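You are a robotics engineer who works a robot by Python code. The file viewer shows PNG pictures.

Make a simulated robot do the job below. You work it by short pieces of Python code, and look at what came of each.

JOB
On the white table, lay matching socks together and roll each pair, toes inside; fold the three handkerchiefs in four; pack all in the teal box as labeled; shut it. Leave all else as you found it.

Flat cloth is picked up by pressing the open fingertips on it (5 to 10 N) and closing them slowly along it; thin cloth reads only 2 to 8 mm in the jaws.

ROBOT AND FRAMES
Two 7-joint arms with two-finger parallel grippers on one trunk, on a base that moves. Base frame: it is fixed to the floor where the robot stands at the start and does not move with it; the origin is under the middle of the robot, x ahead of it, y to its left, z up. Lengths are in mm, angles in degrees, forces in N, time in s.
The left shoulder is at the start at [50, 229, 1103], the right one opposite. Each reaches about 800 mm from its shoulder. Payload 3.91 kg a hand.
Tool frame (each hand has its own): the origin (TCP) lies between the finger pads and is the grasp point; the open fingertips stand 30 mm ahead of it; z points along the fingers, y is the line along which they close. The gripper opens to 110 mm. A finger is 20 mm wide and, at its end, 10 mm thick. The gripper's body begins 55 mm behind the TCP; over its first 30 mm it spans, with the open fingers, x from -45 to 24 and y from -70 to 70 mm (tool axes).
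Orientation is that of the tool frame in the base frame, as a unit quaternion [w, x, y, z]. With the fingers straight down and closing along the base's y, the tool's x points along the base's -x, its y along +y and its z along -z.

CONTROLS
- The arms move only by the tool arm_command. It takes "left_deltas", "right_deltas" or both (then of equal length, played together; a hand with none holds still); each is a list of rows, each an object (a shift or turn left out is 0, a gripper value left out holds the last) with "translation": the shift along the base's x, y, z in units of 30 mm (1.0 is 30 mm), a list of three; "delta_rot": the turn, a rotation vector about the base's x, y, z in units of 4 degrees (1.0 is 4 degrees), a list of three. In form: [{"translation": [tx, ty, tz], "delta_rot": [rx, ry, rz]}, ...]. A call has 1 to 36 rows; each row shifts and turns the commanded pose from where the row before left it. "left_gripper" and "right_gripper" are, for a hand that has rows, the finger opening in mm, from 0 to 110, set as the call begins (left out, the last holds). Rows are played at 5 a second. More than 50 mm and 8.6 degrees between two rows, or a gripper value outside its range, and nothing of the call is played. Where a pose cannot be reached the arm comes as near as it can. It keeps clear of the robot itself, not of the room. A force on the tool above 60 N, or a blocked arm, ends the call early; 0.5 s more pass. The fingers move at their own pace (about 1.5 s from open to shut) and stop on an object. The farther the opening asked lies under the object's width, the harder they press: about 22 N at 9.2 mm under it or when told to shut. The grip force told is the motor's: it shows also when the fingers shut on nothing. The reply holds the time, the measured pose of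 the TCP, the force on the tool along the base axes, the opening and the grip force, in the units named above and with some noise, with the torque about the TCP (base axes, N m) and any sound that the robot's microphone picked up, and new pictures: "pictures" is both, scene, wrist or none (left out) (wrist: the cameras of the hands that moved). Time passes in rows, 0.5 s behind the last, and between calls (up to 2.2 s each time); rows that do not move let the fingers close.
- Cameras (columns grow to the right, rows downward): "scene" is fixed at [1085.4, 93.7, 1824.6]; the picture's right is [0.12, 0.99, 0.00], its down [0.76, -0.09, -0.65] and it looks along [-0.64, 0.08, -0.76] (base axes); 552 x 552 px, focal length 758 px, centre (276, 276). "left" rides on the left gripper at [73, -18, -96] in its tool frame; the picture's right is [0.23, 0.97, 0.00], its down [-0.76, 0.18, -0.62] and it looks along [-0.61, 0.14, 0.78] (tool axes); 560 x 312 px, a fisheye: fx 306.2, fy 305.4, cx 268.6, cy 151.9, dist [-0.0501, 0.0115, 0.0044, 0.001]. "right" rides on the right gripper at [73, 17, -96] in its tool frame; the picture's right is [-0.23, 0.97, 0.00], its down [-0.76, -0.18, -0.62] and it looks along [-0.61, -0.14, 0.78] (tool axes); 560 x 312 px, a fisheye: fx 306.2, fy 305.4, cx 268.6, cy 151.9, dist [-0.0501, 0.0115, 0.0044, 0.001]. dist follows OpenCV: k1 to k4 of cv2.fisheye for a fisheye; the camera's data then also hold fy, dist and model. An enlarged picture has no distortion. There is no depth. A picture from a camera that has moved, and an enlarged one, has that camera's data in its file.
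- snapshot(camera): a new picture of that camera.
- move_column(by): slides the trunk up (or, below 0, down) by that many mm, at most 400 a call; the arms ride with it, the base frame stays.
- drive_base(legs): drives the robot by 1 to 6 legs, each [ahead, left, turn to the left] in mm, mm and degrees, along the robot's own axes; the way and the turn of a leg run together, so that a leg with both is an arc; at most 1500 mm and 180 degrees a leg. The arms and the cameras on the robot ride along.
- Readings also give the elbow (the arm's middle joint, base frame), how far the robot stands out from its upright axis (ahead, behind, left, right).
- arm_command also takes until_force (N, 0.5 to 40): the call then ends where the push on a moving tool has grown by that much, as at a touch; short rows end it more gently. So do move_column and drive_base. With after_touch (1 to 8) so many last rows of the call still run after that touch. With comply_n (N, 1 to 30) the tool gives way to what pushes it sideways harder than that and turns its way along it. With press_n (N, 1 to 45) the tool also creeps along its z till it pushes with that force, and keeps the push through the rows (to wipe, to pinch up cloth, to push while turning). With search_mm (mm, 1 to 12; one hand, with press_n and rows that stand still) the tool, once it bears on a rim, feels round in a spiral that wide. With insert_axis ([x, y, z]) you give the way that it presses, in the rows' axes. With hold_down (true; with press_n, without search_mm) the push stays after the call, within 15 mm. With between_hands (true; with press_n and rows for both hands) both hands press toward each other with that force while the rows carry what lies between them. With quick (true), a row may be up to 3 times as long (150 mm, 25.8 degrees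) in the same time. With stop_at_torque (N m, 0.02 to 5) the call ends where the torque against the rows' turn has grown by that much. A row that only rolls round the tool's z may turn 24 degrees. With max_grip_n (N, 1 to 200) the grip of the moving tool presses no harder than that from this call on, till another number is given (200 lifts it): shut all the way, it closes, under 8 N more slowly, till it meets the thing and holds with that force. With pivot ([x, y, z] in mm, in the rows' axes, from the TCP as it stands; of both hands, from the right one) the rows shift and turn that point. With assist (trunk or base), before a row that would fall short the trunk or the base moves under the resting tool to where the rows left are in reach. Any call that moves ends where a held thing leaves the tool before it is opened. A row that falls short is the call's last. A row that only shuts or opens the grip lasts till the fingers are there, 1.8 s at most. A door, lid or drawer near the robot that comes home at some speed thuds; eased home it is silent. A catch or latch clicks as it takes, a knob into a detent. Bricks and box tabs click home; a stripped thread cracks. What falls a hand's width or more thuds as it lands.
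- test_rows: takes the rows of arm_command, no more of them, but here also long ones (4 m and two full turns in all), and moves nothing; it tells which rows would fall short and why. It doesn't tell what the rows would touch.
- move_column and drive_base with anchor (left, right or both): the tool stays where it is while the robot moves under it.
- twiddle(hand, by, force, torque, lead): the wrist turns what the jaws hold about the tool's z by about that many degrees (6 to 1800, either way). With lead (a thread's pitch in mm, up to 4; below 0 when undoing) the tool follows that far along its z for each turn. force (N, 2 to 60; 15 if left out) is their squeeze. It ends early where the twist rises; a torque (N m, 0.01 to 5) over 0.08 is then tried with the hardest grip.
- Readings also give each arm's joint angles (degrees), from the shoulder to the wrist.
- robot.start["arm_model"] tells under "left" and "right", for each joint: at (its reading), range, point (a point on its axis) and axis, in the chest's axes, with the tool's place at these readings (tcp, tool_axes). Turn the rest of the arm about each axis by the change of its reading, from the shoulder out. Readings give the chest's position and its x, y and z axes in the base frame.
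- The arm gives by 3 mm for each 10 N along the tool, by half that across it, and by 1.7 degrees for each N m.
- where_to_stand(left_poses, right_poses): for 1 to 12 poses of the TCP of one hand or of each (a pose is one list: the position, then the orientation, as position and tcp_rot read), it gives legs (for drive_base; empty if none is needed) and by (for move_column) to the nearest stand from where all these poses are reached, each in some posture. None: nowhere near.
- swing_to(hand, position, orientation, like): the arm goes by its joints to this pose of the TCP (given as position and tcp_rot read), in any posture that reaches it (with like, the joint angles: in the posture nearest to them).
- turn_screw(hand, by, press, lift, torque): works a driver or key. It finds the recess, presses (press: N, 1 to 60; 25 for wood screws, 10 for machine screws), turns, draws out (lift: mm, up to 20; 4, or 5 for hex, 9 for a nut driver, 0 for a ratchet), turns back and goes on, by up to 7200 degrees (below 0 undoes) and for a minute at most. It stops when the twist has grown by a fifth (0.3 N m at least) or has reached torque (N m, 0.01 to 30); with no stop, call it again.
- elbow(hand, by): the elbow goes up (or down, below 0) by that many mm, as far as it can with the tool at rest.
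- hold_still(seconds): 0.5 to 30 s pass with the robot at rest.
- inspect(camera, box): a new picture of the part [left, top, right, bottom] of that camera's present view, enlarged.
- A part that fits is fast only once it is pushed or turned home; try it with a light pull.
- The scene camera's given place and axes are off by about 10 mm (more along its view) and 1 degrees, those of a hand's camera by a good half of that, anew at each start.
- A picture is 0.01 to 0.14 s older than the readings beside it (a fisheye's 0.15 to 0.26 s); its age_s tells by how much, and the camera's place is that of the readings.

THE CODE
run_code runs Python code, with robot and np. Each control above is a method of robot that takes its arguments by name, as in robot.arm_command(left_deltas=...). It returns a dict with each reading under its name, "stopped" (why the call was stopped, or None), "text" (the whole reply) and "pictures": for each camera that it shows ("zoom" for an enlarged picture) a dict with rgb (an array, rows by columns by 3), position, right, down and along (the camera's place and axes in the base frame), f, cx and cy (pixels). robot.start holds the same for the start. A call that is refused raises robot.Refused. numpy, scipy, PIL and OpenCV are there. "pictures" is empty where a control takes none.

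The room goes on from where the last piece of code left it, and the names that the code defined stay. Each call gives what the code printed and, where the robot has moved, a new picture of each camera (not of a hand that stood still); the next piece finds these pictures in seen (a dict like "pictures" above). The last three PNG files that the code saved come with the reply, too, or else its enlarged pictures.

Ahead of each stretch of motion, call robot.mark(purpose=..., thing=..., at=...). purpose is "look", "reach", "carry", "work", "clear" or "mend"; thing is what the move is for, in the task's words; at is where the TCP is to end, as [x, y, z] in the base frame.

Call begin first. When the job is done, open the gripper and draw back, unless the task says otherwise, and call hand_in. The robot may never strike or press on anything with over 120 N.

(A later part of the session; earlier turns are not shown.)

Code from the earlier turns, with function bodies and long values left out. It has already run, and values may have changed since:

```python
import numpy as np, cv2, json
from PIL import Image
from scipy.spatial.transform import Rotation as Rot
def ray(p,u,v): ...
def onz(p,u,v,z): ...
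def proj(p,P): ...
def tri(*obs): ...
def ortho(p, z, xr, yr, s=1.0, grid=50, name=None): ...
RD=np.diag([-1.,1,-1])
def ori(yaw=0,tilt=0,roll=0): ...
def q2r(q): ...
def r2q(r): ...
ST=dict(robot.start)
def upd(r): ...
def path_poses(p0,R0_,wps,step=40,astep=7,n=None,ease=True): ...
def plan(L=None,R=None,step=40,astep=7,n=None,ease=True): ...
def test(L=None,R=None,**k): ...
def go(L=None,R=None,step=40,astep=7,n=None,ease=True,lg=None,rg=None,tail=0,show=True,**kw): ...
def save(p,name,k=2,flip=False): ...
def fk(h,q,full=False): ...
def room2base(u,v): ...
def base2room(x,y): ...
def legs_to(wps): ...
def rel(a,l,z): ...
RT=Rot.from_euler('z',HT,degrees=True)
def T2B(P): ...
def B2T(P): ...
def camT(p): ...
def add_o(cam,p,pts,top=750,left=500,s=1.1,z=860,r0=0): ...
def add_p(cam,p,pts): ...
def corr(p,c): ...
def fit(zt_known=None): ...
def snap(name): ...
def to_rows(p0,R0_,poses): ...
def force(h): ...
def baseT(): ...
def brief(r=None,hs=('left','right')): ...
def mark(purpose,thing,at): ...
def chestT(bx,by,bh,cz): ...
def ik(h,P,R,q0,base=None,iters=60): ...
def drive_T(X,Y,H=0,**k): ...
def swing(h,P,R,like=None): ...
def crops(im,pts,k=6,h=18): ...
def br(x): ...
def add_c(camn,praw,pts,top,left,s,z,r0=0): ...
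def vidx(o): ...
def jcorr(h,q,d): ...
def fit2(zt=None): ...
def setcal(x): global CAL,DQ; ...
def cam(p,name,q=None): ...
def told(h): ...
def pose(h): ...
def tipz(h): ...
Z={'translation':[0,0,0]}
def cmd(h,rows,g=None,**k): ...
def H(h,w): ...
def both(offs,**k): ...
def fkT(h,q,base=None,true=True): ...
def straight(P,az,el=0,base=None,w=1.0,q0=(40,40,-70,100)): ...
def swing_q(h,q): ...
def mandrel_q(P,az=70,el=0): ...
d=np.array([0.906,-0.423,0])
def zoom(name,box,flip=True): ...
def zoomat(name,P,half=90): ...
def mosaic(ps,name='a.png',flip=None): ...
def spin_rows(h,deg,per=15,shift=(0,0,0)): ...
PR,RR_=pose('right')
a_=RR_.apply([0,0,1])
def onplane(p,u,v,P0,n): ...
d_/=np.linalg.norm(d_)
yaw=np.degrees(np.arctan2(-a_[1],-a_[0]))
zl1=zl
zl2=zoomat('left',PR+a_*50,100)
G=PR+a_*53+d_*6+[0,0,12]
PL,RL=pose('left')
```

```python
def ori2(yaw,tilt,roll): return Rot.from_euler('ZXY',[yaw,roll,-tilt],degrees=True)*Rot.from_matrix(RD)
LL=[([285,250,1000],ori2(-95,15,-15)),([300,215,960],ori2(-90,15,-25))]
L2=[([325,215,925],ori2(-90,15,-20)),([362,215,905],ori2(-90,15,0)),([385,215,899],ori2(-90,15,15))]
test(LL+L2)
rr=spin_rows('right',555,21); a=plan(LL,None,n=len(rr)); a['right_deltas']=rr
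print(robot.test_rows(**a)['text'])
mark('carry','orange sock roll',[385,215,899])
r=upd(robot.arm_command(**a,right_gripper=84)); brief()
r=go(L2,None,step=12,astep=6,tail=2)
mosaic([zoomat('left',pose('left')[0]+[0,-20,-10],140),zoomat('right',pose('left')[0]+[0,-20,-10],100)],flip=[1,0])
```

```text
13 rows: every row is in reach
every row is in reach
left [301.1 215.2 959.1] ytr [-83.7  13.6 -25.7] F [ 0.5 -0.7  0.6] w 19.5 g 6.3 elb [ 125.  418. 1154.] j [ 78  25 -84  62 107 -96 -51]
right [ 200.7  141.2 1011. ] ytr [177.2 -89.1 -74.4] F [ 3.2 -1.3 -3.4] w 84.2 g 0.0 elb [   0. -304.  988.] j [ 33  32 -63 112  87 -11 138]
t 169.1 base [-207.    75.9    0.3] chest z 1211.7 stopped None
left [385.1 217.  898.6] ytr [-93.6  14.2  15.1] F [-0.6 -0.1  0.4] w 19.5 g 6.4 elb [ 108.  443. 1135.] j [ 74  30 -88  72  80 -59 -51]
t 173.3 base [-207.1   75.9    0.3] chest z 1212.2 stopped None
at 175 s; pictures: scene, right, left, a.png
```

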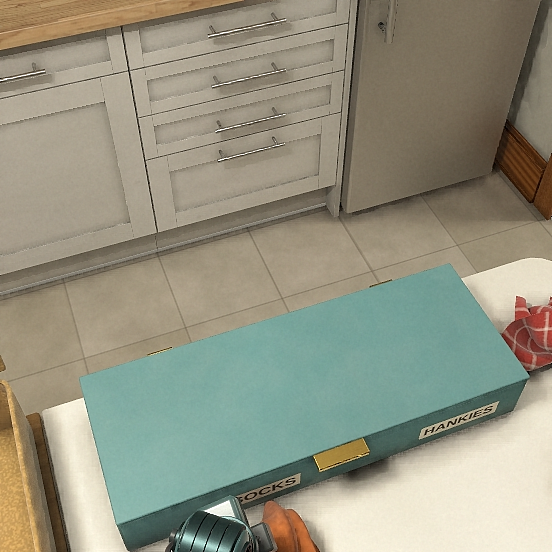

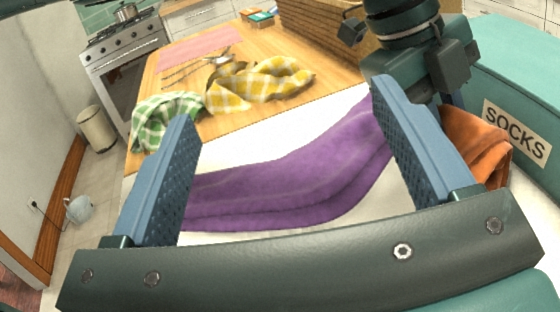

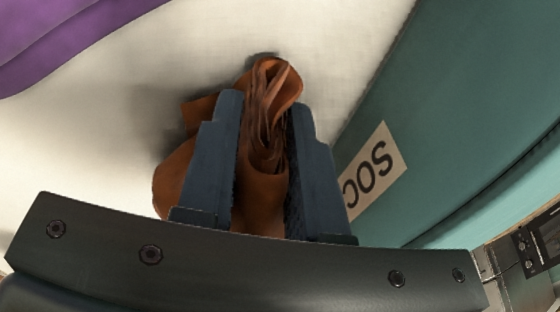

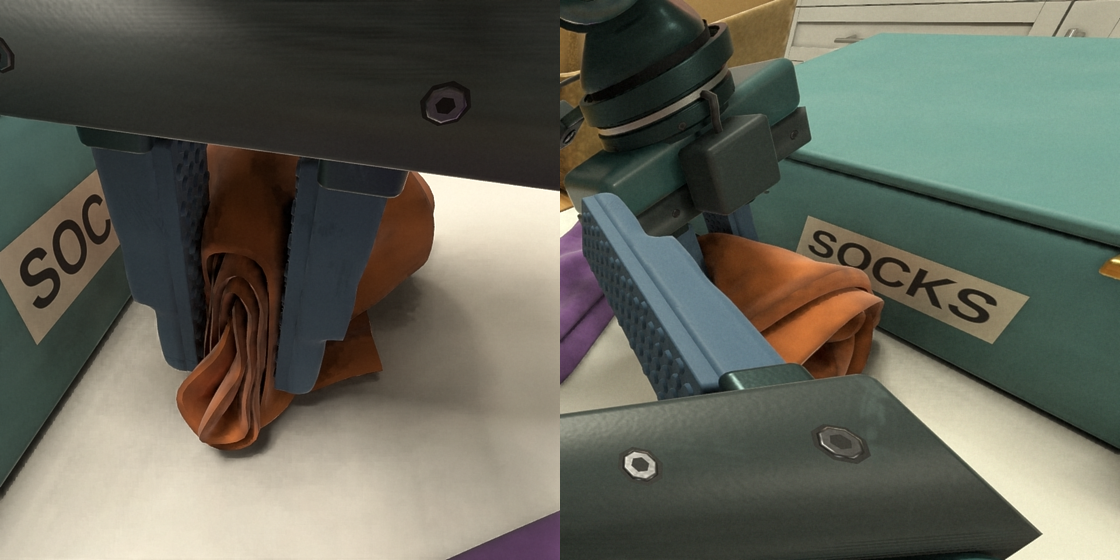

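```python
mosaic([cam(zoom('scene',[235,462,325,552]),'scene'),cam(zoom('left',[230,40,350,160]),'left')],flip=[0,1])
```

```text
at 175 s; pictures: a.png
```

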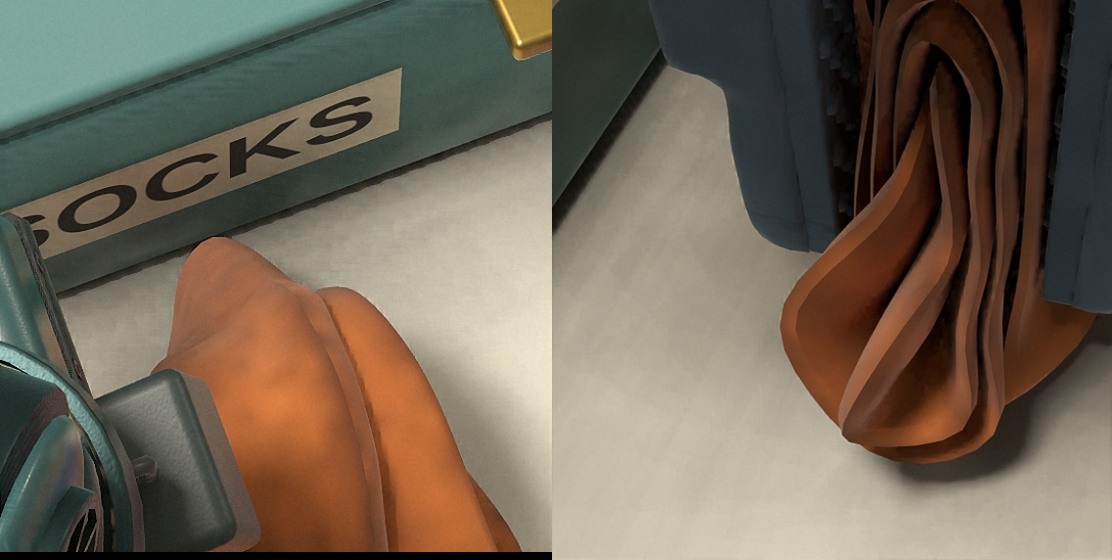

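```python
mark('clear','orange sock roll',[385,217,899])
r=cmd('left',[Z]*2,g=56); r=upd(robot.hold_still(seconds=0.6)); brief(hs=['left'])
mosaic([zoomat('left',pose('left')[0]+[0,-20,-10],140),cam(zoom('scene',[235,462,325,552]),'scene')],flip=[1,0])
```

```text
left [384.8 217.1 898. ] ytr [-93.6  14.2  15.1] F [ 0.   0.1 -0.9] w 55.4 g 0.0 elb [ 107.  444. 1135.] j [ 74  30 -88  72  80 -59 -51]
t 177.4 base [-207.1   75.9    0.3] chest z 1212.2 stopped None
at 177 s; pictures: scene, left, a.png
```

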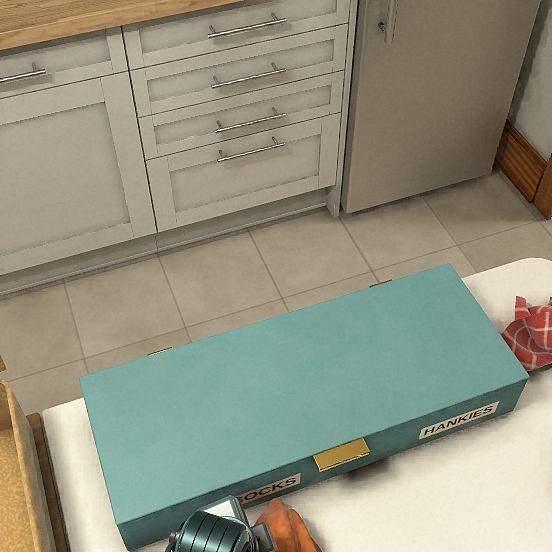

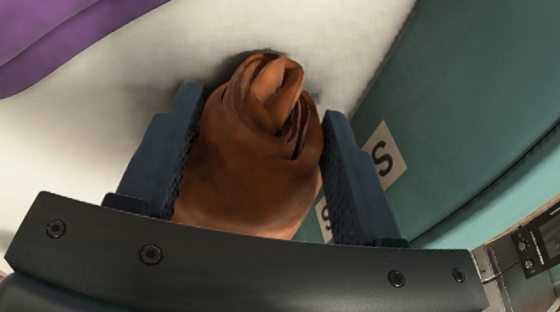

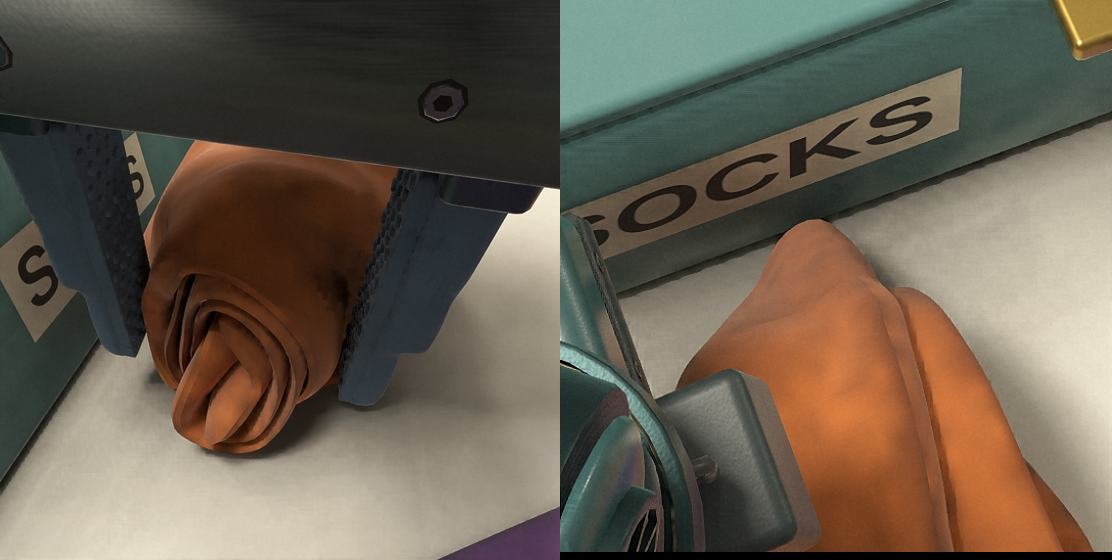

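```python
mark('clear','orange sock roll',[330,300,990])
r=go([([380,245,925],ori2(-90,15,15)),([335,300,990],ori2(-95,8,0))],None,step=20,tail=4)
mosaic([zoomat('left',[400,180,880],110),cam(zoom('scene',[215,452,315,552]),'scene'),zoomat('right',[400,180,880],70)],flip=[1,0,0])
```

```text
left [334.  298.4 991.4] ytr [-94.8   8.2   0.4] F [ 0.3 -0.2 -0.3] w 55.4 g 0.0 elb [  88.  491. 1189.] j [ 84  41 -87  80  92 -83 -58]
t 180.1 base [-207.1   75.9    0.3] chest z 1212.6 stopped None
at 180 s; pictures: scene, left, a.png
```

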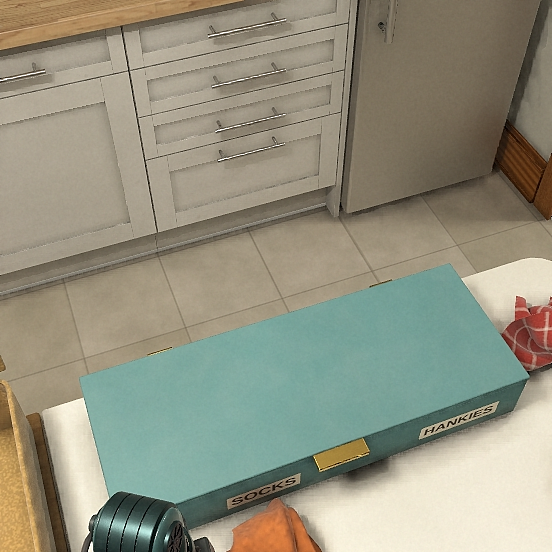

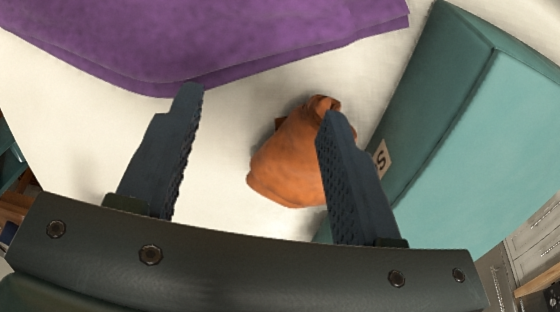

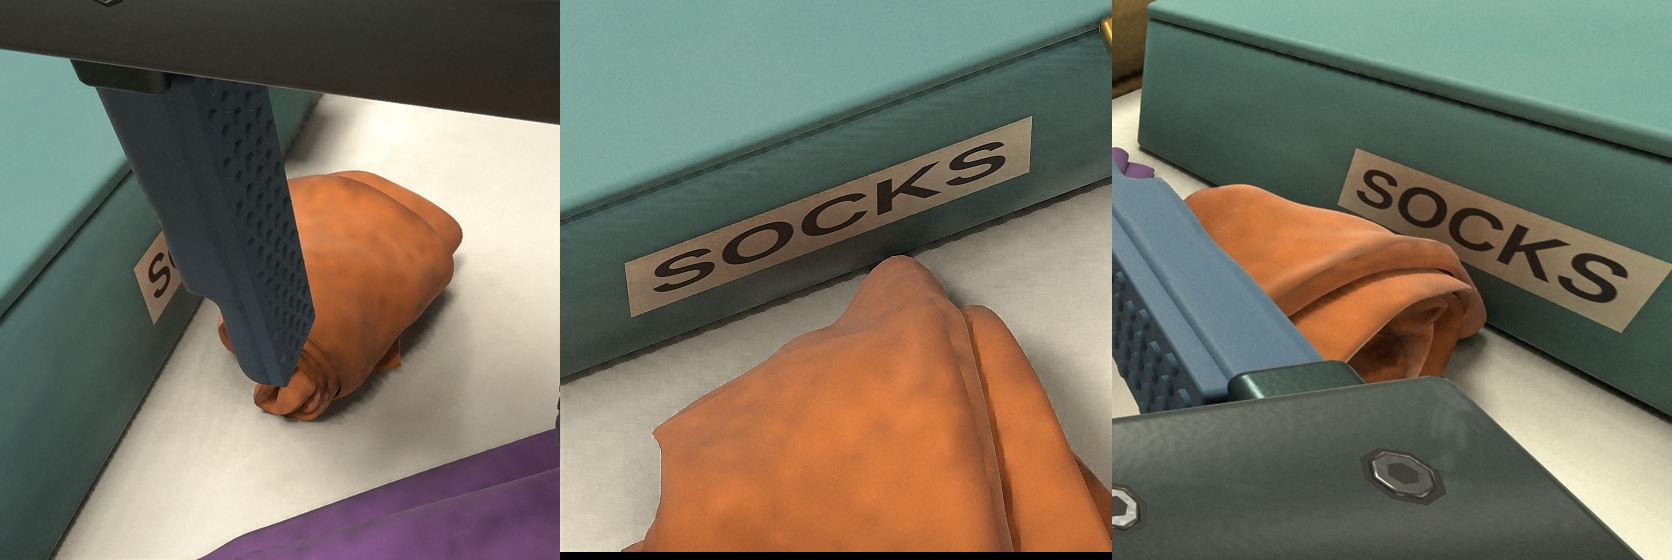

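```python
qm2=mandrel_q([196,272,1011]); qpre2=mandrel_q([170,175,1015])
tip=np.array([34,332,0.]); Pp=tip+d*72+[0,0,0]; print(Pp)
LL=[([160,318,975],ori(-110,0)),([Pp[0],Pp[1]+2,930],ori(-115,0))]
test(LL)
mark('reach','purple socks',[Pp[0],Pp[1],889])
r=go(LL,None,lg=42,tail=1)
r=swing_q('right',qpre2); brief(hs=['right'])
ortho(snap('left'),860,(0,250),(230,430),3,name='a.png');
```

```text
mandrel [ 52.1  13.2 -83.7  94.1] [ 196.  272. 1011.] az 79.5 sum 233.5
mandrel [ 47.8  31.6 -81.5 111.7] [ 170.  175. 1015.] az 78.1 sum 232.0
[ 99.2 301.5   0. ]
8 rows: every row is in reach
left [ 99.4 303.1 929.7] ytr [-115.1   -0.4   -0.1] F [0.2 0.1 0. ] w 43.5 g 0.1 elb [ -10.  573. 1176.] j [ 78  64 -98 135  72 -80 -44]
t 182.2 base [-207.1   75.9    0.3] chest z 1211.7 stopped None
right [ 175.7  173.4 1013.6] ytr [-22.4 -89.8  81.2] F [ 3.1 -1.2 -2.8] w 84.2 g 0.2 elb [  49. -299. 1029.] j [ 48  31 -81 112 104   0 127]
t 183.6 base [-207.1   75.9    0.3] chest z 1212.2 stopped None
at 184 s; pictures: scene, right, left, a.png
```

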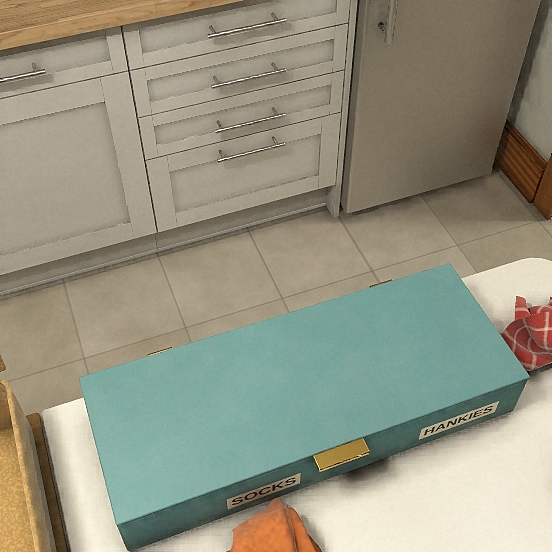

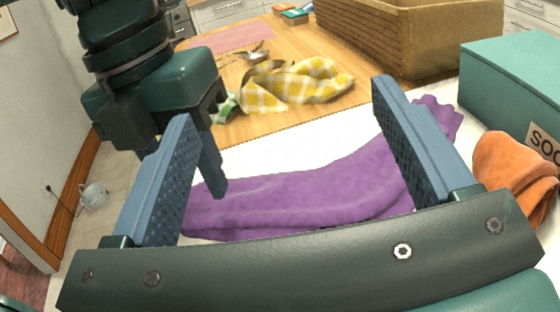

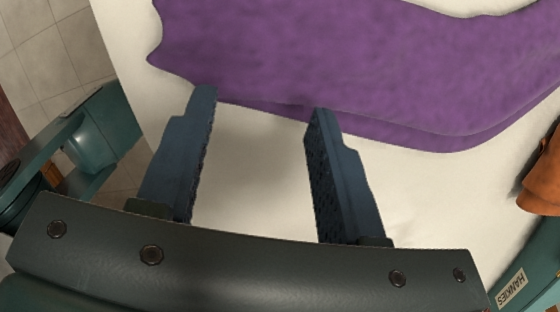

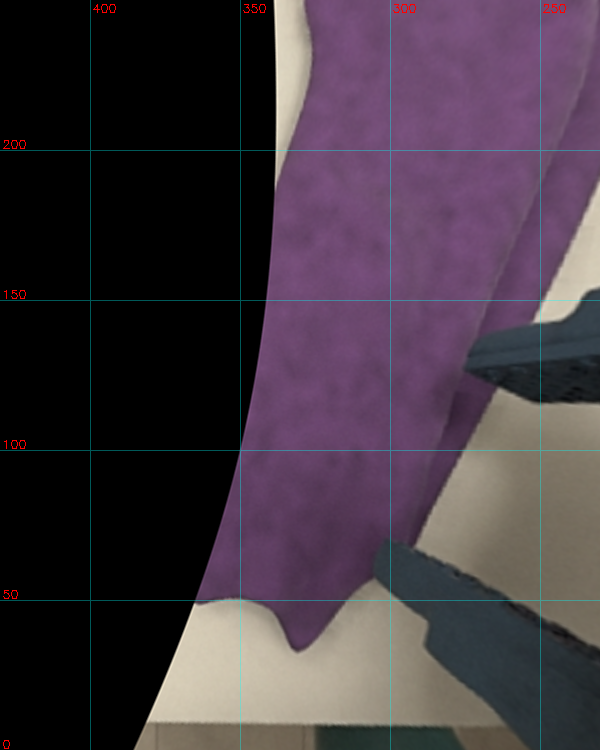

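```python
def touch(h,P,R,f=4,pre=9,**k):
    P=np.array(P,float)
    go(*H(h,[(P+[0,0,pre],R)]),show=False,**k)
    return go(*H(h,[(P-[0,0,10],R)]),step=5,ease=False,until_force=f,show=False)
def pinch(h,n=9,**k):
    cmd(h,[Z]*2,press_n=n); r=cmd(h,[Z]*4,g=0,press_n=n,**k); brief(hs=[h]); return r
mark('reach','purple socks',[96,316,888])
r=touch('left',[96,316,888],ori(-115,0)); print(tipz('left'),r['stopped'])
mark('work','purple socks',[96,316,888])
r=pinch('left',9,max_grip_n=200)
if ST['left_width']>5.5:
    mark('work','purple socks',[205,291,1062])
    r=go([([106,313,925],None),([150,300,1010],None),([205,291,1062],ori(-101,0))],None,step=22,lg=0,tail=3)
    mosaic([zoomat('right',[205,291,1000],110)],flip=[0])
```

```text
857.8939252145018 stopped in row 4 (left hand): the force on the tool changed by as much as was asked; the commanded pose now lies on the row's line, as far along as the tool got
left [ 96.1 315.1 886.9] ytr [-115.2   -0.3   -0. ] F [0.6 1.1 8.6] w 6.9 g 8.8 elb [ -20.  576. 1162.] j [  72   65 -101  131   65  -75  -46]
t 192.0 base [-207.1   75.9    0.3] chest z 1212.1 stopped None
left [ 204.6  291.1 1058.8] ytr [-101.1    0.5   -0. ] F [ 0.1 -0.  -0.3] w 6.5 g 8.7 elb [  42.  540. 1221.] j [ 92  53 -85 114  94 -94 -41]
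t 195.1 base [-207.1   75.9    0.3] chest z 1212.5 stopped None
at 195 s; pictures: scene, left, a.png
```

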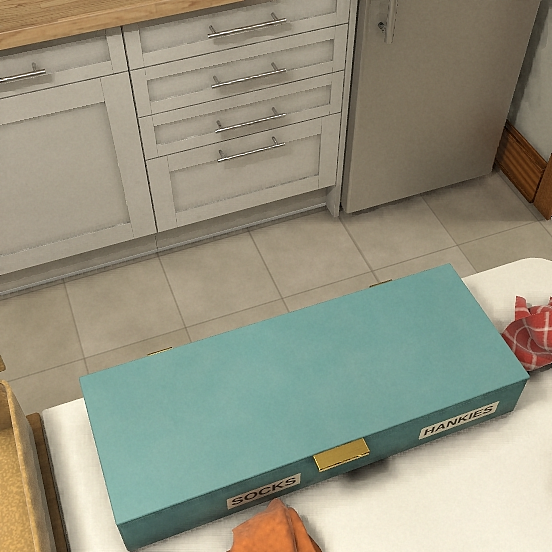

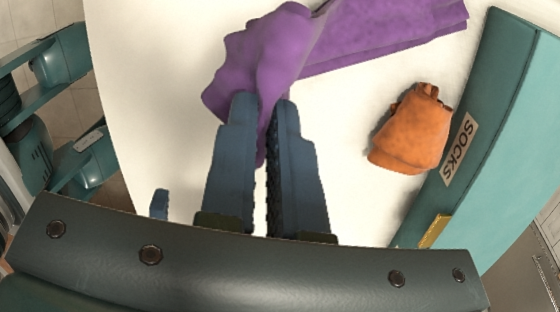

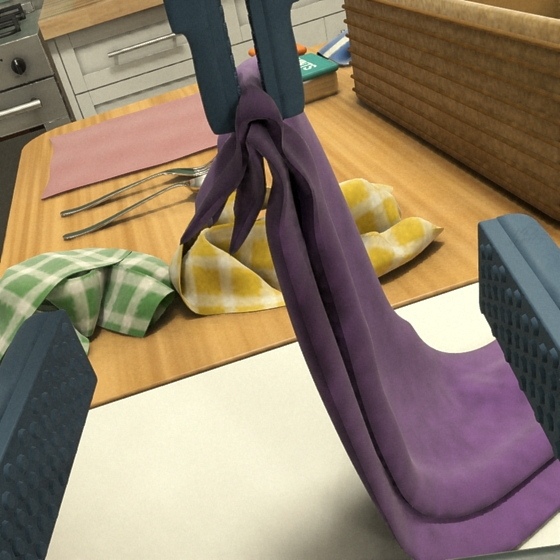

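```python
qm2=mandrel_q([195,273,1011])
mark('reach','purple socks',[200,272,1011])
r=swing_q('right',qm2); brief()
r=cmd('right',[Z]*2,g=0); brief()
z1=snap('right')
if ST['right_width']>5.5:
    mark('clear','purple socks',[228,400,1062])
    r=cmd('left',[Z]*1,g=30)
    LL=[([205,295,1090],None),([218,355,1092],ori(-101,14)),([228,410,1060],ori(-101,24))]
    test(LL)
    r=go(LL,None,lg=110,tail=2)
    mosaic([zoomat('left',[210,305,990],110),z1],flip=[1,0])
    print(robot.test_rows(right_deltas=spin_rows('right',-560,20))['text'])
```

```text
mandrel [ 52.2  13.  -83.8  94. ] [ 195.  273. 1011.] az 79.6 sum 233.5
left [ 204.5  291.  1058.7] ytr [-101.2    0.5   -0. ] F [ 0.1 -0.  -0.3] w 6.5 g 8.3 elb [  42.  540. 1221.] j [ 92  53 -85 114  94 -94 -41]
right [ 200.2  272.1 1010.3] ytr [  85.4  -89.9 -172.2] F [ 2.9 -1.3 -3. ] w 84.2 g 0.0 elb [  88. -205. 1029.] j [ 53  13 -85  94 106   1 128]
t 196.4 base [-207.1   75.9    0.3] chest z 1212.5 stopped None
left [ 204.5  291.3 1058.8] ytr [-101.2    0.5   -0. ] F [-0.   0.2  0.3] w 6.9 g 8.3 elb [  42.  540. 1221.] j [ 92  53 -85 114  94 -94 -41]
right [ 200.3  272.1 1010.3] ytr [-139.5  -90.   -37.3] F [ 3.2 -1.3 -3.1] w 7.1 g 22.4 elb [  88. -205. 1029.] j [ 53  13 -85  94 106   1 128]
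t 198.0 base [-207.1   75.9    0.3] chest z 1212.5 stopped None
6 rows: every row is in reach
left [ 226.   410.6 1060.2] ytr [-101.1   24.5    0.5] F [ 0.3 -0.4 -0.4] w 110.0 g 0.1 elb [ -38.  590. 1202.] j [ 83  71 -78  96 112 -89 -76]
t 200.5 base [-207.1   75.9    0.3] chest z 1212.5 stopped None
right hand would fall short: row 18, 19, 20, 21, 22, 23, 24, 25, 26 (row 18: joint 3, 7 at its end (1 is at the shoulder); short by 0.0 mm and 14.0 degrees; another posture of the arm reaches the last pose; with assist the robot looks for a place from which the rows are in reach)
at 201 s; pictures: scene, right, left, a.png
```

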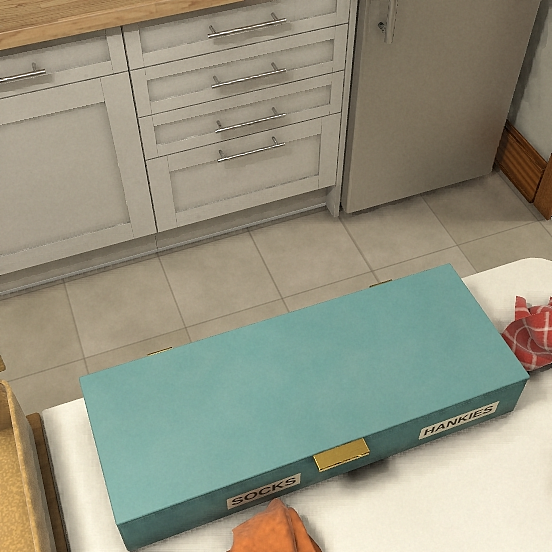

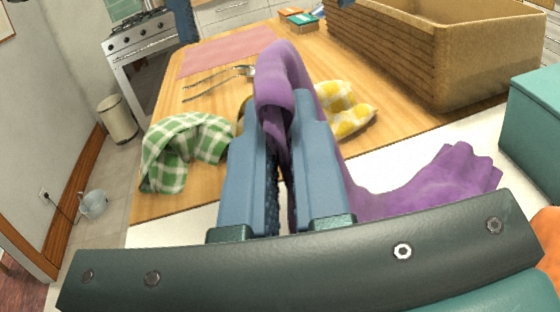

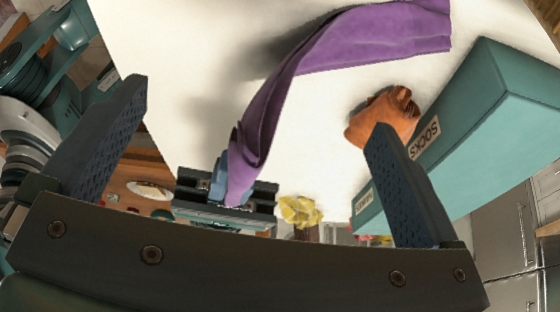

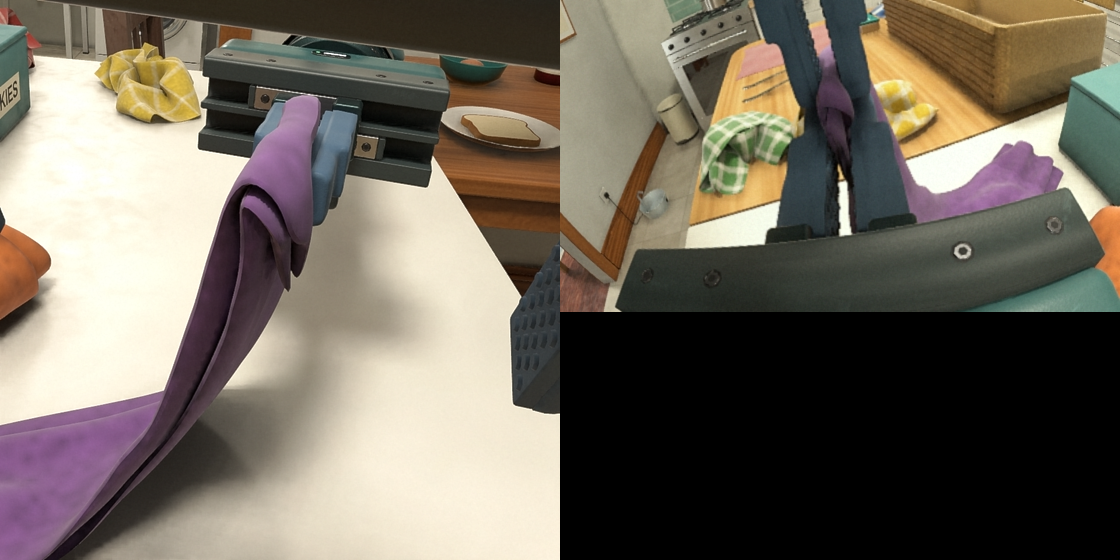

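```python
q=np.array(ST['right_joint angles']); print(q)
def straighten_rows(h,dj6):
    q=np.array(ST[h+'_joint angles']); q2=q.copy(); q2[5]+=dj6
    p0,R0_,_=fkT(h,q,true=False); p1,R1,_=fkT(h,q2,true=False)
    rows=to_rows(p0,R0_,[(p1,R1)]); z=RT.apply(R1.apply([0,0,1]))
    return rows,z
def spin2(z,deg,per):
    n=int(np.ceil(abs(deg)/per)); return [{'translation':[0,0,0],'delta_rot':[float(v) for v in z*deg/n/4]} for _ in range(n)]
for dj in(0,-q[5]/2,-q[5],-q[5]*1.5):
    rows,z=straighten_rows('right',dj)
    for per in(17,23):
        print(round(dj,2),per,robot.test_rows(right_deltas=rows+spin2(z,-558,per))['text'][:110])
```

```text
[ 52.9  12.9 -84.9  94.  106.1   1.1 127.9]
0 17 every row is in reach
0 23 every row is in reach
-0.55 17 every row is in reach
-0.55 23 every row is in reach
-1.1 17 every row is in reach
-1.1 23 every row is in reach
-1.65 17 every row is in reach
-1.65 23 every row is in reach
at 201 s; pictures: scene
```

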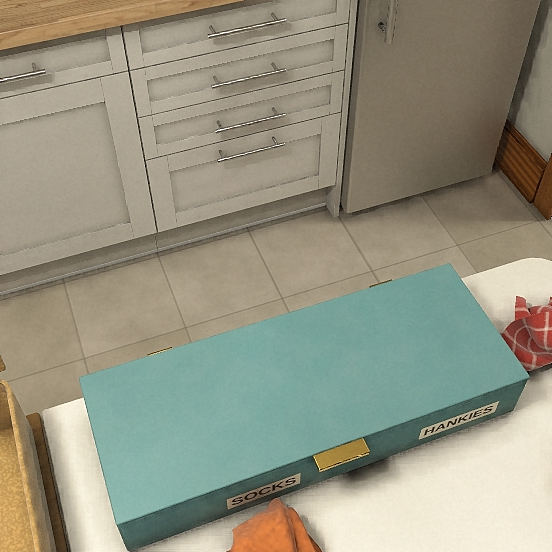

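```python
rows,z=straighten_rows('right',-q[5]); rows=rows+spin2(z,-558,16.5)+[Z]
print(len(rows),robot.test_rows(right_deltas=rows)['text'])
mark('work','purple socks',[200,272,1010])
r=cmd('right',rows); brief(hs=['right'])
PR,RR_=pose('right'); a_=RR_.apply([0,0,1]); d_=np.array([a_[1],-a_[0],0]); d_/=np.linalg.norm(d_)
zl1=zoomat('left',PR+a_*50-[0,0,15],110); mosaic([zl1])
```

```text
36 every row is in reach
right [ 196.3  272.2 1002.7] ytr [162.1  72.1 -82.8] F [ 3.3 -1.1 -3. ] w 7.1 g 21.7 elb [  88. -205. 1029.] j [  53   13  -85   94 -150    0 -174]
t 207.9 base [-207.1   75.9    0.3] chest z 1212.8 stopped None
at 209 s; pictures: scene, right, a.png
```

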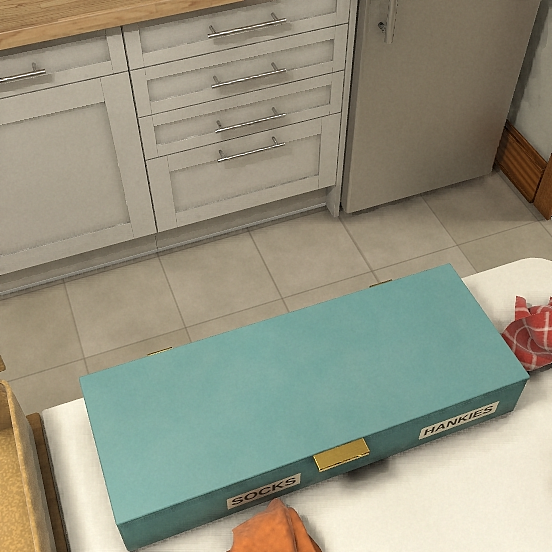

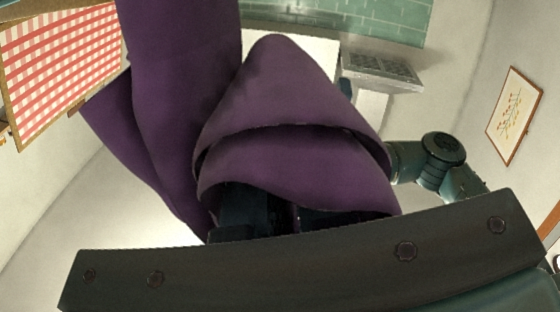

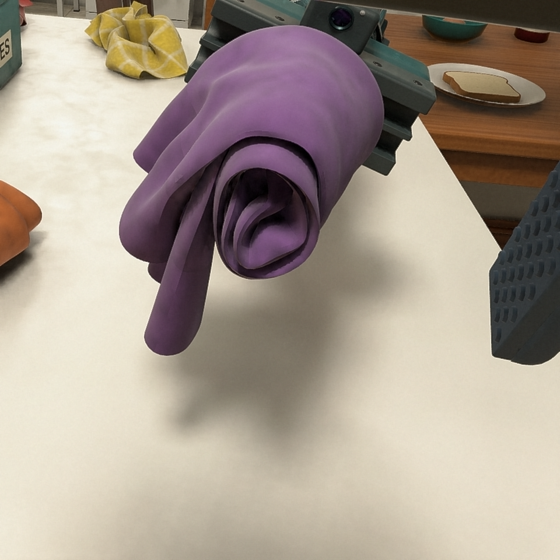

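```python
yaw=np.degrees(np.arctan2(-a_[1],-a_[0])); G=PR+a_*50+d_*6+[0,0,12]
mark('reach','purple socks',G)
r=go([(G+a_*28+d_*6+[0,0,48],ori(yaw,15))],None,tail=2)
zl2=zoomat('left',PR+a_*50,100)
im=zl2['rgb'].copy()
for t in(30,50,60,70,80):
    u,v=proj(zl2,PR+a_*t); cv2.circle(im,(int(u),int(v)),3,(0,255,0),-1); cv2.putText(im,str(t),(int(u)+5,int(v)),0,0.4,(255,255,255),1)
Image.fromarray(np.hstack([im,zl1['rgb']])).save('a.png')
```

```text
left [ 224.2  346.1 1059.1] ytr [-101.2   14.8   -0.4] F [ 0.3 -0.2 -0.2] w 110.0 g 0.1 elb [  -1.  571. 1209.] j [ 88  63 -82 105 103 -89 -60]
t 210.5 base [-207.1   76.     0.3] chest z 1212.6 stopped None
at 211 s; pictures: scene, left, a.png
```

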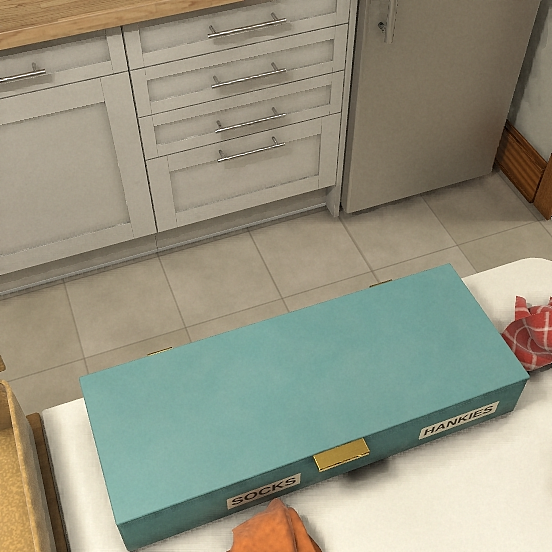

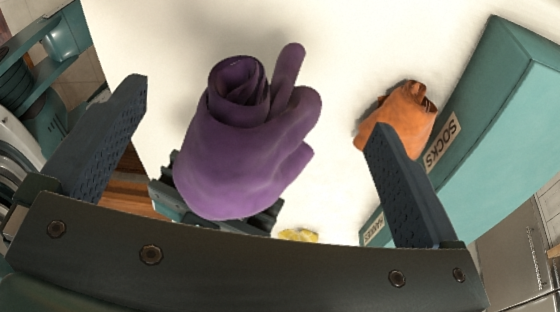

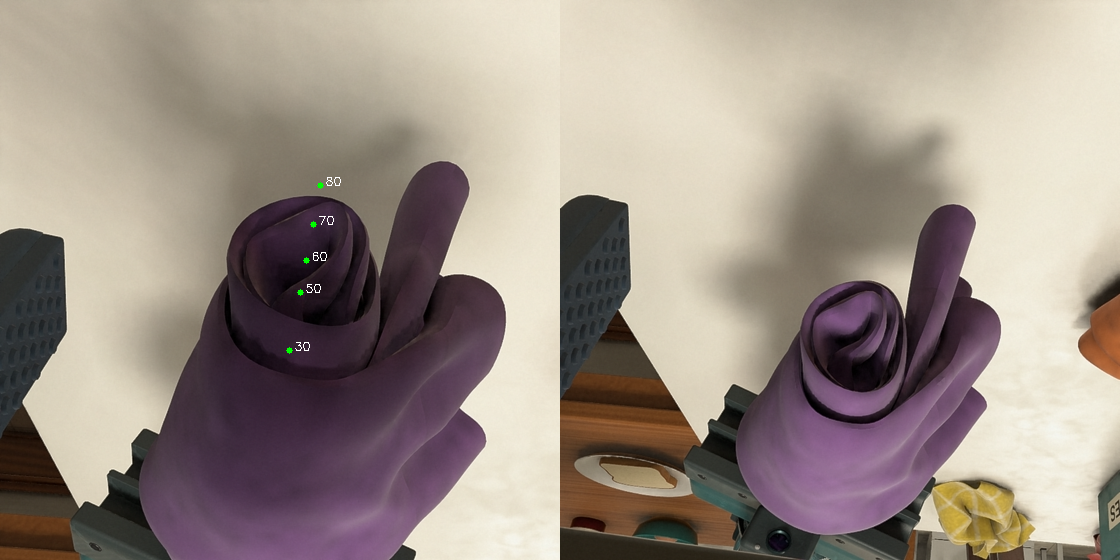

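```python
for nm,(p2,p1) in dict(bottom=((310,196),(302,281)),outer_top=((320,380),(296,424)),inner_top=((320,326),(296,391)),tail1=((445,161),(396,205)),tail2=((500,300),(438,320)),tail2r=((485,442),(426,404)),core=((336,203),(316,293))).items():
    X,e=tri((zl2,*p2),(zl1,*p1)); Q=X-PR; print(nm,'t',round(Q@a_),'d',round(Q@d_),'z',round(Q[2]),e)
```

```text
bottom t 70 d -1 z -13 [0.5, 0.5]
outer_top t 58 d 6 z 33 [1.4, 1.4]
inner_top t 66 d 4 z 25 [1.4, 1.4]
tail1 t 52 d 35 z -73 [1.5, 1.5]
tail2 t 37 d 57 z -32 [0.4, 0.4]
tail2r t -18 d 71 z -22 [0.9, 0.9]
core t 74 d 4 z -6 [0.2, 0.2]
at 211 s; pictures: none, as the robot has not moved
```

```python
G=PR+a_*51+d_*5+[0,0,15]
mark('reach','purple socks',G)
r=go([(G+a_*6+[0,0,15],ori(yaw,13)),(G,ori(yaw,13))],None,step=20,show=False)
mark('work','purple socks',G)
r=cmd('left',[Z]*2,g=0,max_grip_n=8); r=upd(robot.hold_still(seconds=0.5)); brief()
z1=zoomat('left',PR+a_*40,130)
if 15<ST['left_width']<36:
    r=cmd('right',[Z]*1,g=12.5)
    PL,RL=pose('left'); mark('work','purple socks',PL+a_*80)
    r=go([(PL+a_*80,RL)],None,step=8,tail=1,until_force=6); brief(hs=['right'])
mosaic([z1,zoomat('left',pose('left')[0]-a_*20,140),snap('right')])
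```

```text
left [ 211.5  321.6 1015.8] ytr [-101.3   12.9    0.1] F [ 1.4  1.2 -0.2] w 26.5 g 5.0 elb [   3.  568. 1195.] j [ 83  62 -84 110  97 -83 -55]
right [ 196.2  271.8 1003. ] ytr [162.1  72.5 -82.9] F [ 2.  -2.5 -3. ] w 6.9 g 21.4 elb [  89. -206. 1029.] j [  53   13  -85   94 -150    0 -174]
t 218.5 base [-207.1   75.9    0.3] chest z 1212.6 stopped None
left [ 225.2  399.2 1013.1] ytr [-101.1   13.     0.1] F [ 0.4 -0.3 -0.2] w 16.4 g 6.8 elb [ -28.  584. 1195.] j [ 81  68 -82 102  99 -86 -69]
t 224.5 base [-207.1   75.9    0.3] chest z 1212.6 stopped None
right [ 196.3  272.7 1003.6] ytr [161.9  72.1 -82.6] F [ 2.9 -1.1 -2.9] w 12.2 g 0.1 elb [  89. -205. 1030.] j [  53   13  -85   94 -150    0 -174]
t 224.5 base [-207.1   75.9    0.3] chest z 1212.6 stopped None
at 225 s; pictures: scene, right, left, a.png
```

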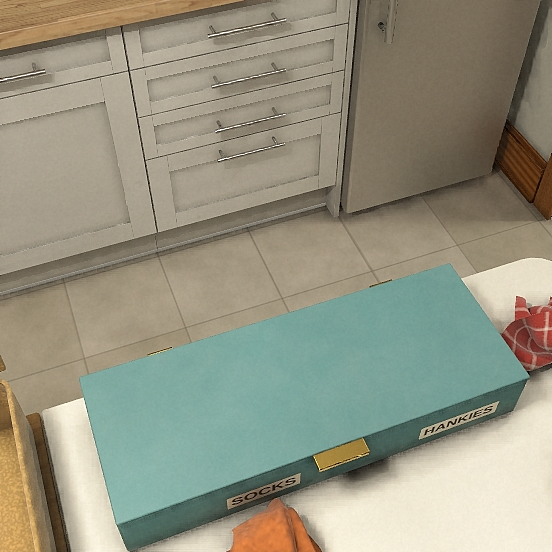

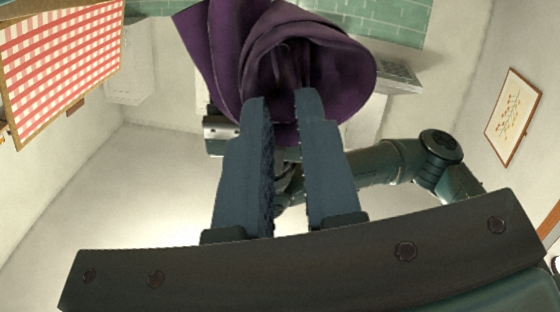

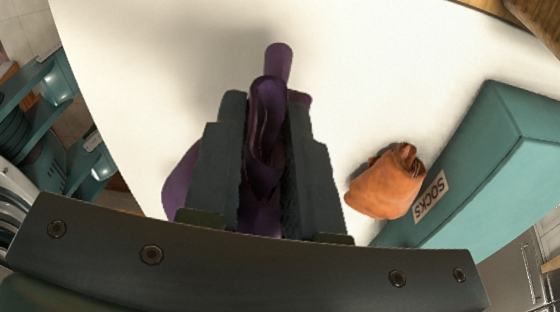

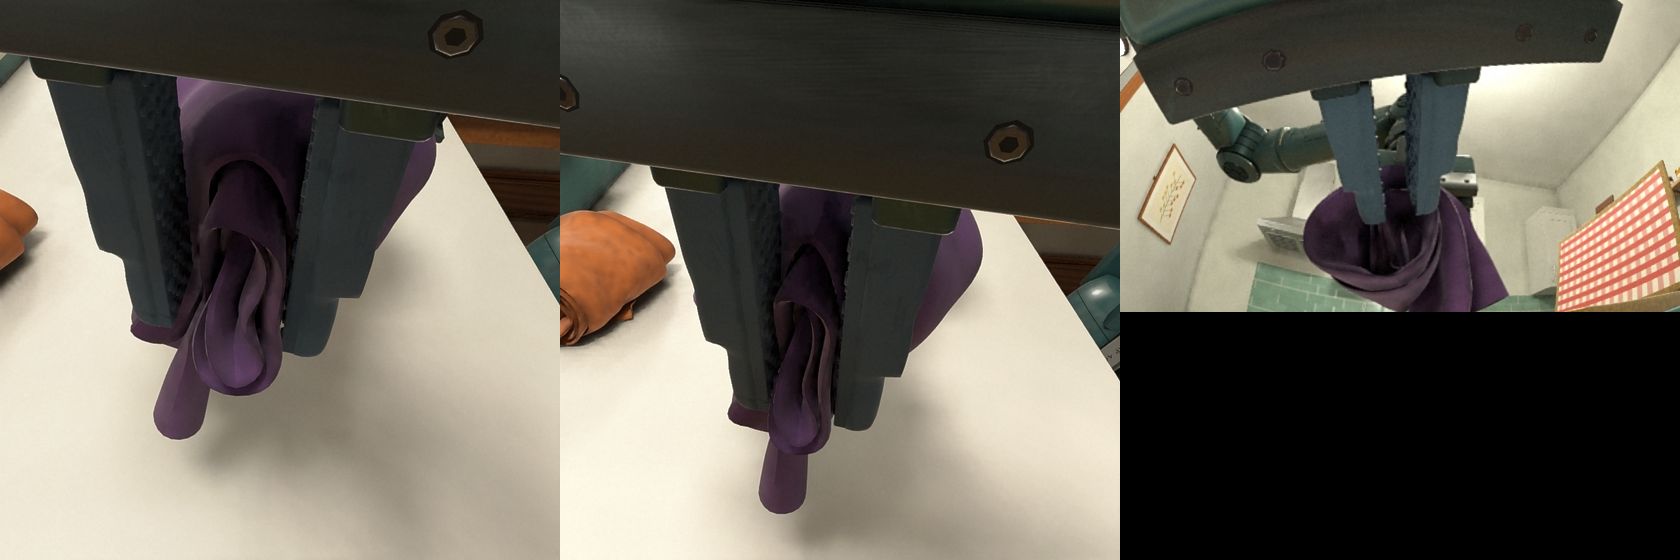

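```python
A=[([200,400,990],ori2(-95,13,-20)),([125,392,965],ori2(-90,13,-45)),([150,390,925],ori2(-90,13,-48)),([197,390,900],ori2(-90,13,-45)),([218,390,897],ori2(-90,13,-35)),([216,390,899],ori2(-90,13,-25))]
B=[([260,430,1000],ori2(-140,13,-15)),([290,445,965],ori2(-180,13,-45)),([290,425,925],ori2(-180,13,-48)),([290,380,900],ori2(-180,13,-45)),([290,360,897],ori2(-180,13,-35)),([290,362,899],ori2(-180,13,-25))]
test(A);test(B)
qr,e,el=ik('right',[200,-60,1030],ori(-20,0),[70,35,-70,100,70,-90,40]); print(qr,e,el)
q0=np.array(ST['right_joint angles'])
for f in np.linspace(0,1,9):
    p,R,pts=fkT('right',q0+(qr-q0)*f); print(p.round(),R.apply([0,0,1]).round(2),(p+R.apply([85,17,-96])).round())
```

```text
15 rows: every row is in reach
22 rows: every row is in reach
[  71.2   37.9  -66.3  113.5   80.8 -106.5   91.5] 0.036705674651299675 [  89.9 -327.4 1137.7]
[ 196.  274. 1004.] [ 0.2  1.  -0. ] [186. 175. 922.]
[ 216.  249. 1078.] [0.2 0.9 0.2] [ 130.  185. 1005.]
[ 265.  203. 1141.] [0.4 0.8 0.4] [ 149.  147. 1133.]
[ 328.  140. 1169.] [0.7 0.6 0.4] [ 233.   59. 1205.]
[ 378.   75. 1155.] [0.9 0.3 0.2] [ 307.  -31. 1176.]
[ 394.   21. 1109.] [ 1.   0.2 -0.2] [ 309.  -76. 1097.]
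[ 364.  -15. 1057.] [ 0.8  0.1 -0.6] [ 246.  -68. 1051.]
[ 295.  -39. 1026.] [ 0.5  0.  -0.9] [ 174.  -38. 1071.]
[ 204.  -61. 1031.] [ 0.  0. -1.] [ 129.  -17. 1127.]
at 225 s; pictures: scene
```

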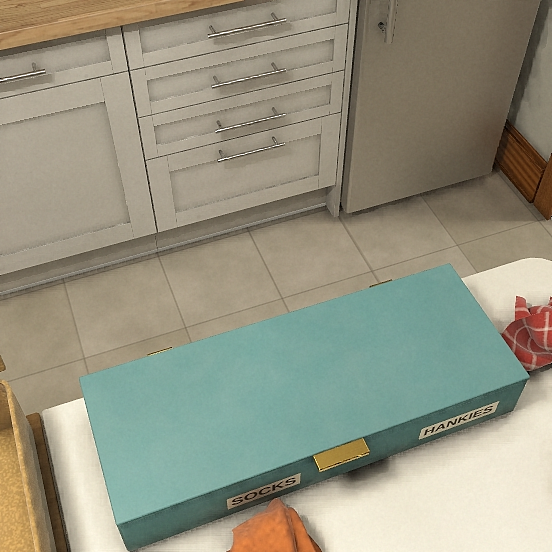

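```python
mark('carry','purple sock roll',[216,390,899])
r=go([([215,418,1005],ori2(-97,13,-8))],None,show=False)
qr,e,el=ik('right',[185,90,1000],ori(85,20),[70,25,-70,105,60,-85,-10]); print(qr,e)
mark('clear','purple sock roll',[185,90,1000])
r=swing_q('right',qr); brief(hs=['right'])
mark('carry','purple sock roll',[216,390,899])
r=go(A[1:2],None,show=False)
r=go(A[2:],None,step=12,astep=6,tail=2)
mosaic([zoomat('left',pose('left')[0]+[0,-20,-10],140),zoomat('right',pose('left')[0]+[0,-50,-10],65)])
```

```text
[ 64.2  22.9 -68.1 110.4  72.4 -88.   -4.6] 0.24037331680441637
right [ 189.    89.  1001.9] ytr [84.3 21.3 -0.3] F [ 1.1 -0.4 -0.2] w 12.2 g 0.1 elb [ 109. -257. 1089.] j [ 64  23 -67 110  72 -89  -5]
t 231.9 base [-207.1   75.9    0.3] chest z 1212.3 stopped None
left [216.3 390.8 899.5] ytr [-84.   11.6 -26. ] F [ 0.5 -0.5  0.6] w 16.2 g 6.3 elb [  33.  541. 1156.] j [ 74  54 -92  80 106 -90 -64]
t 237.5 base [-207.    75.9    0.3] chest z 1212.9 stopped None
at 238 s; pictures: scene, right, left, a.png
```

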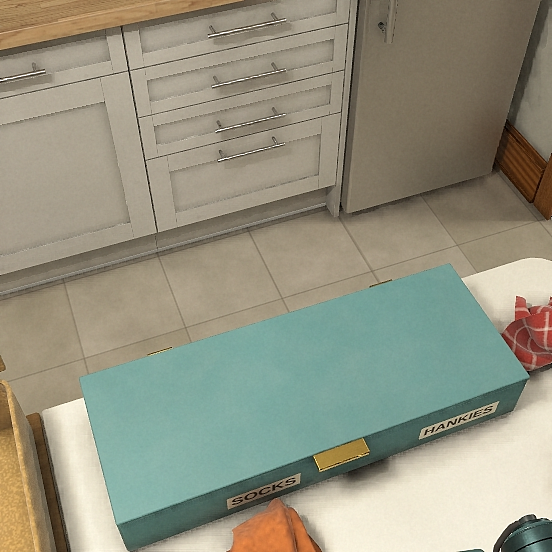

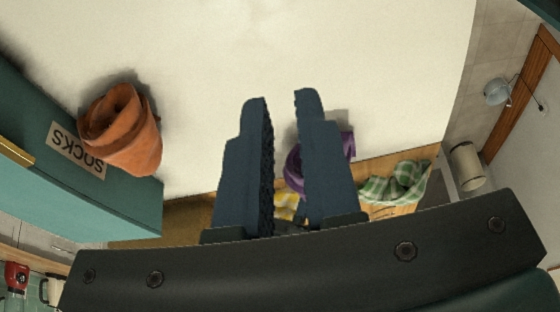

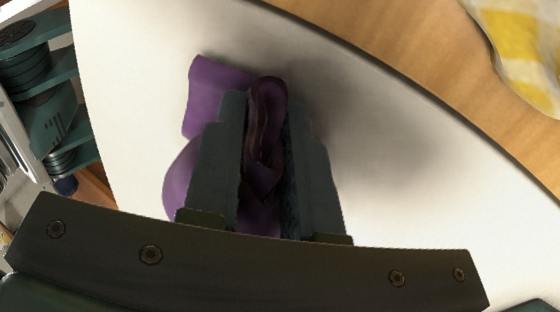

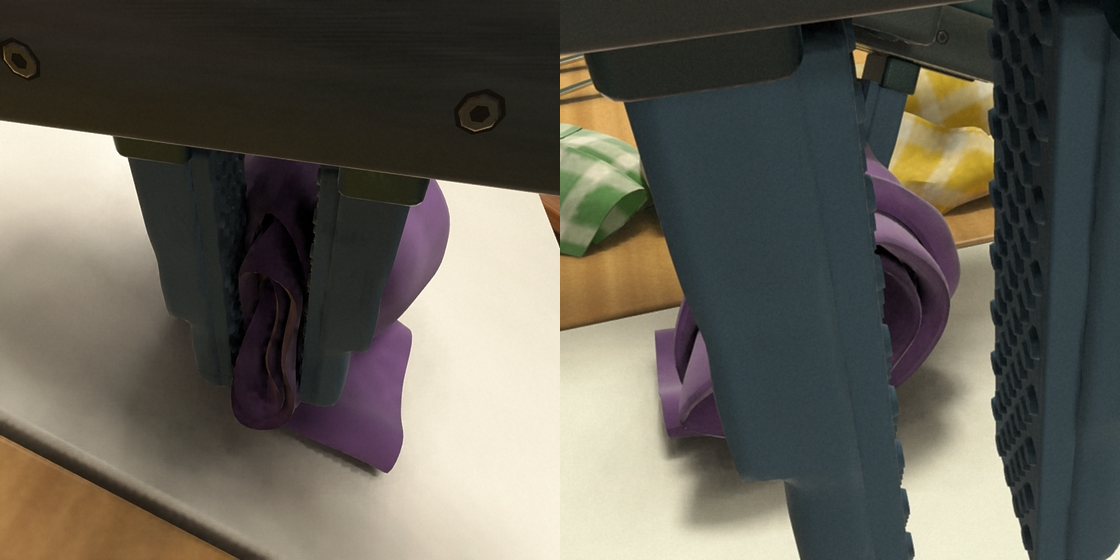

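```python
mark('work','purple sock roll',[208,390,897])
r=go([([208,390,896],ori2(-90,11,-10))],[(None,None)],n=5,rg=110,tail=2)
mosaic([zoomat('left',pose('left')[0]+[0,-20,-10],140),zoomat('right',pose('left')[0]+[0,-50,-10],65)])
```

```text
left [207.5 390.4 895.6] ytr [-88.   10.3  -9.9] F [ 0.4 -0.2  1. ] w 16.2 g 6.3 elb [  -7.  569. 1165.] j [ 73  63 -92  96  94 -76 -59]
right [ 189.    88.7 1001.9] ytr [84.2 21.1 -0.3] F [ 1.2 -0.5 -0.2] w 110.0 g 0.2 elb [ 110. -256. 1089.] j [ 64  22 -67 110  72 -89  -5]
t 239.0 base [-207.    75.9    0.3] chest z 1212.9 stopped None
at 239 s; pictures: scene, right, left, a.png
```

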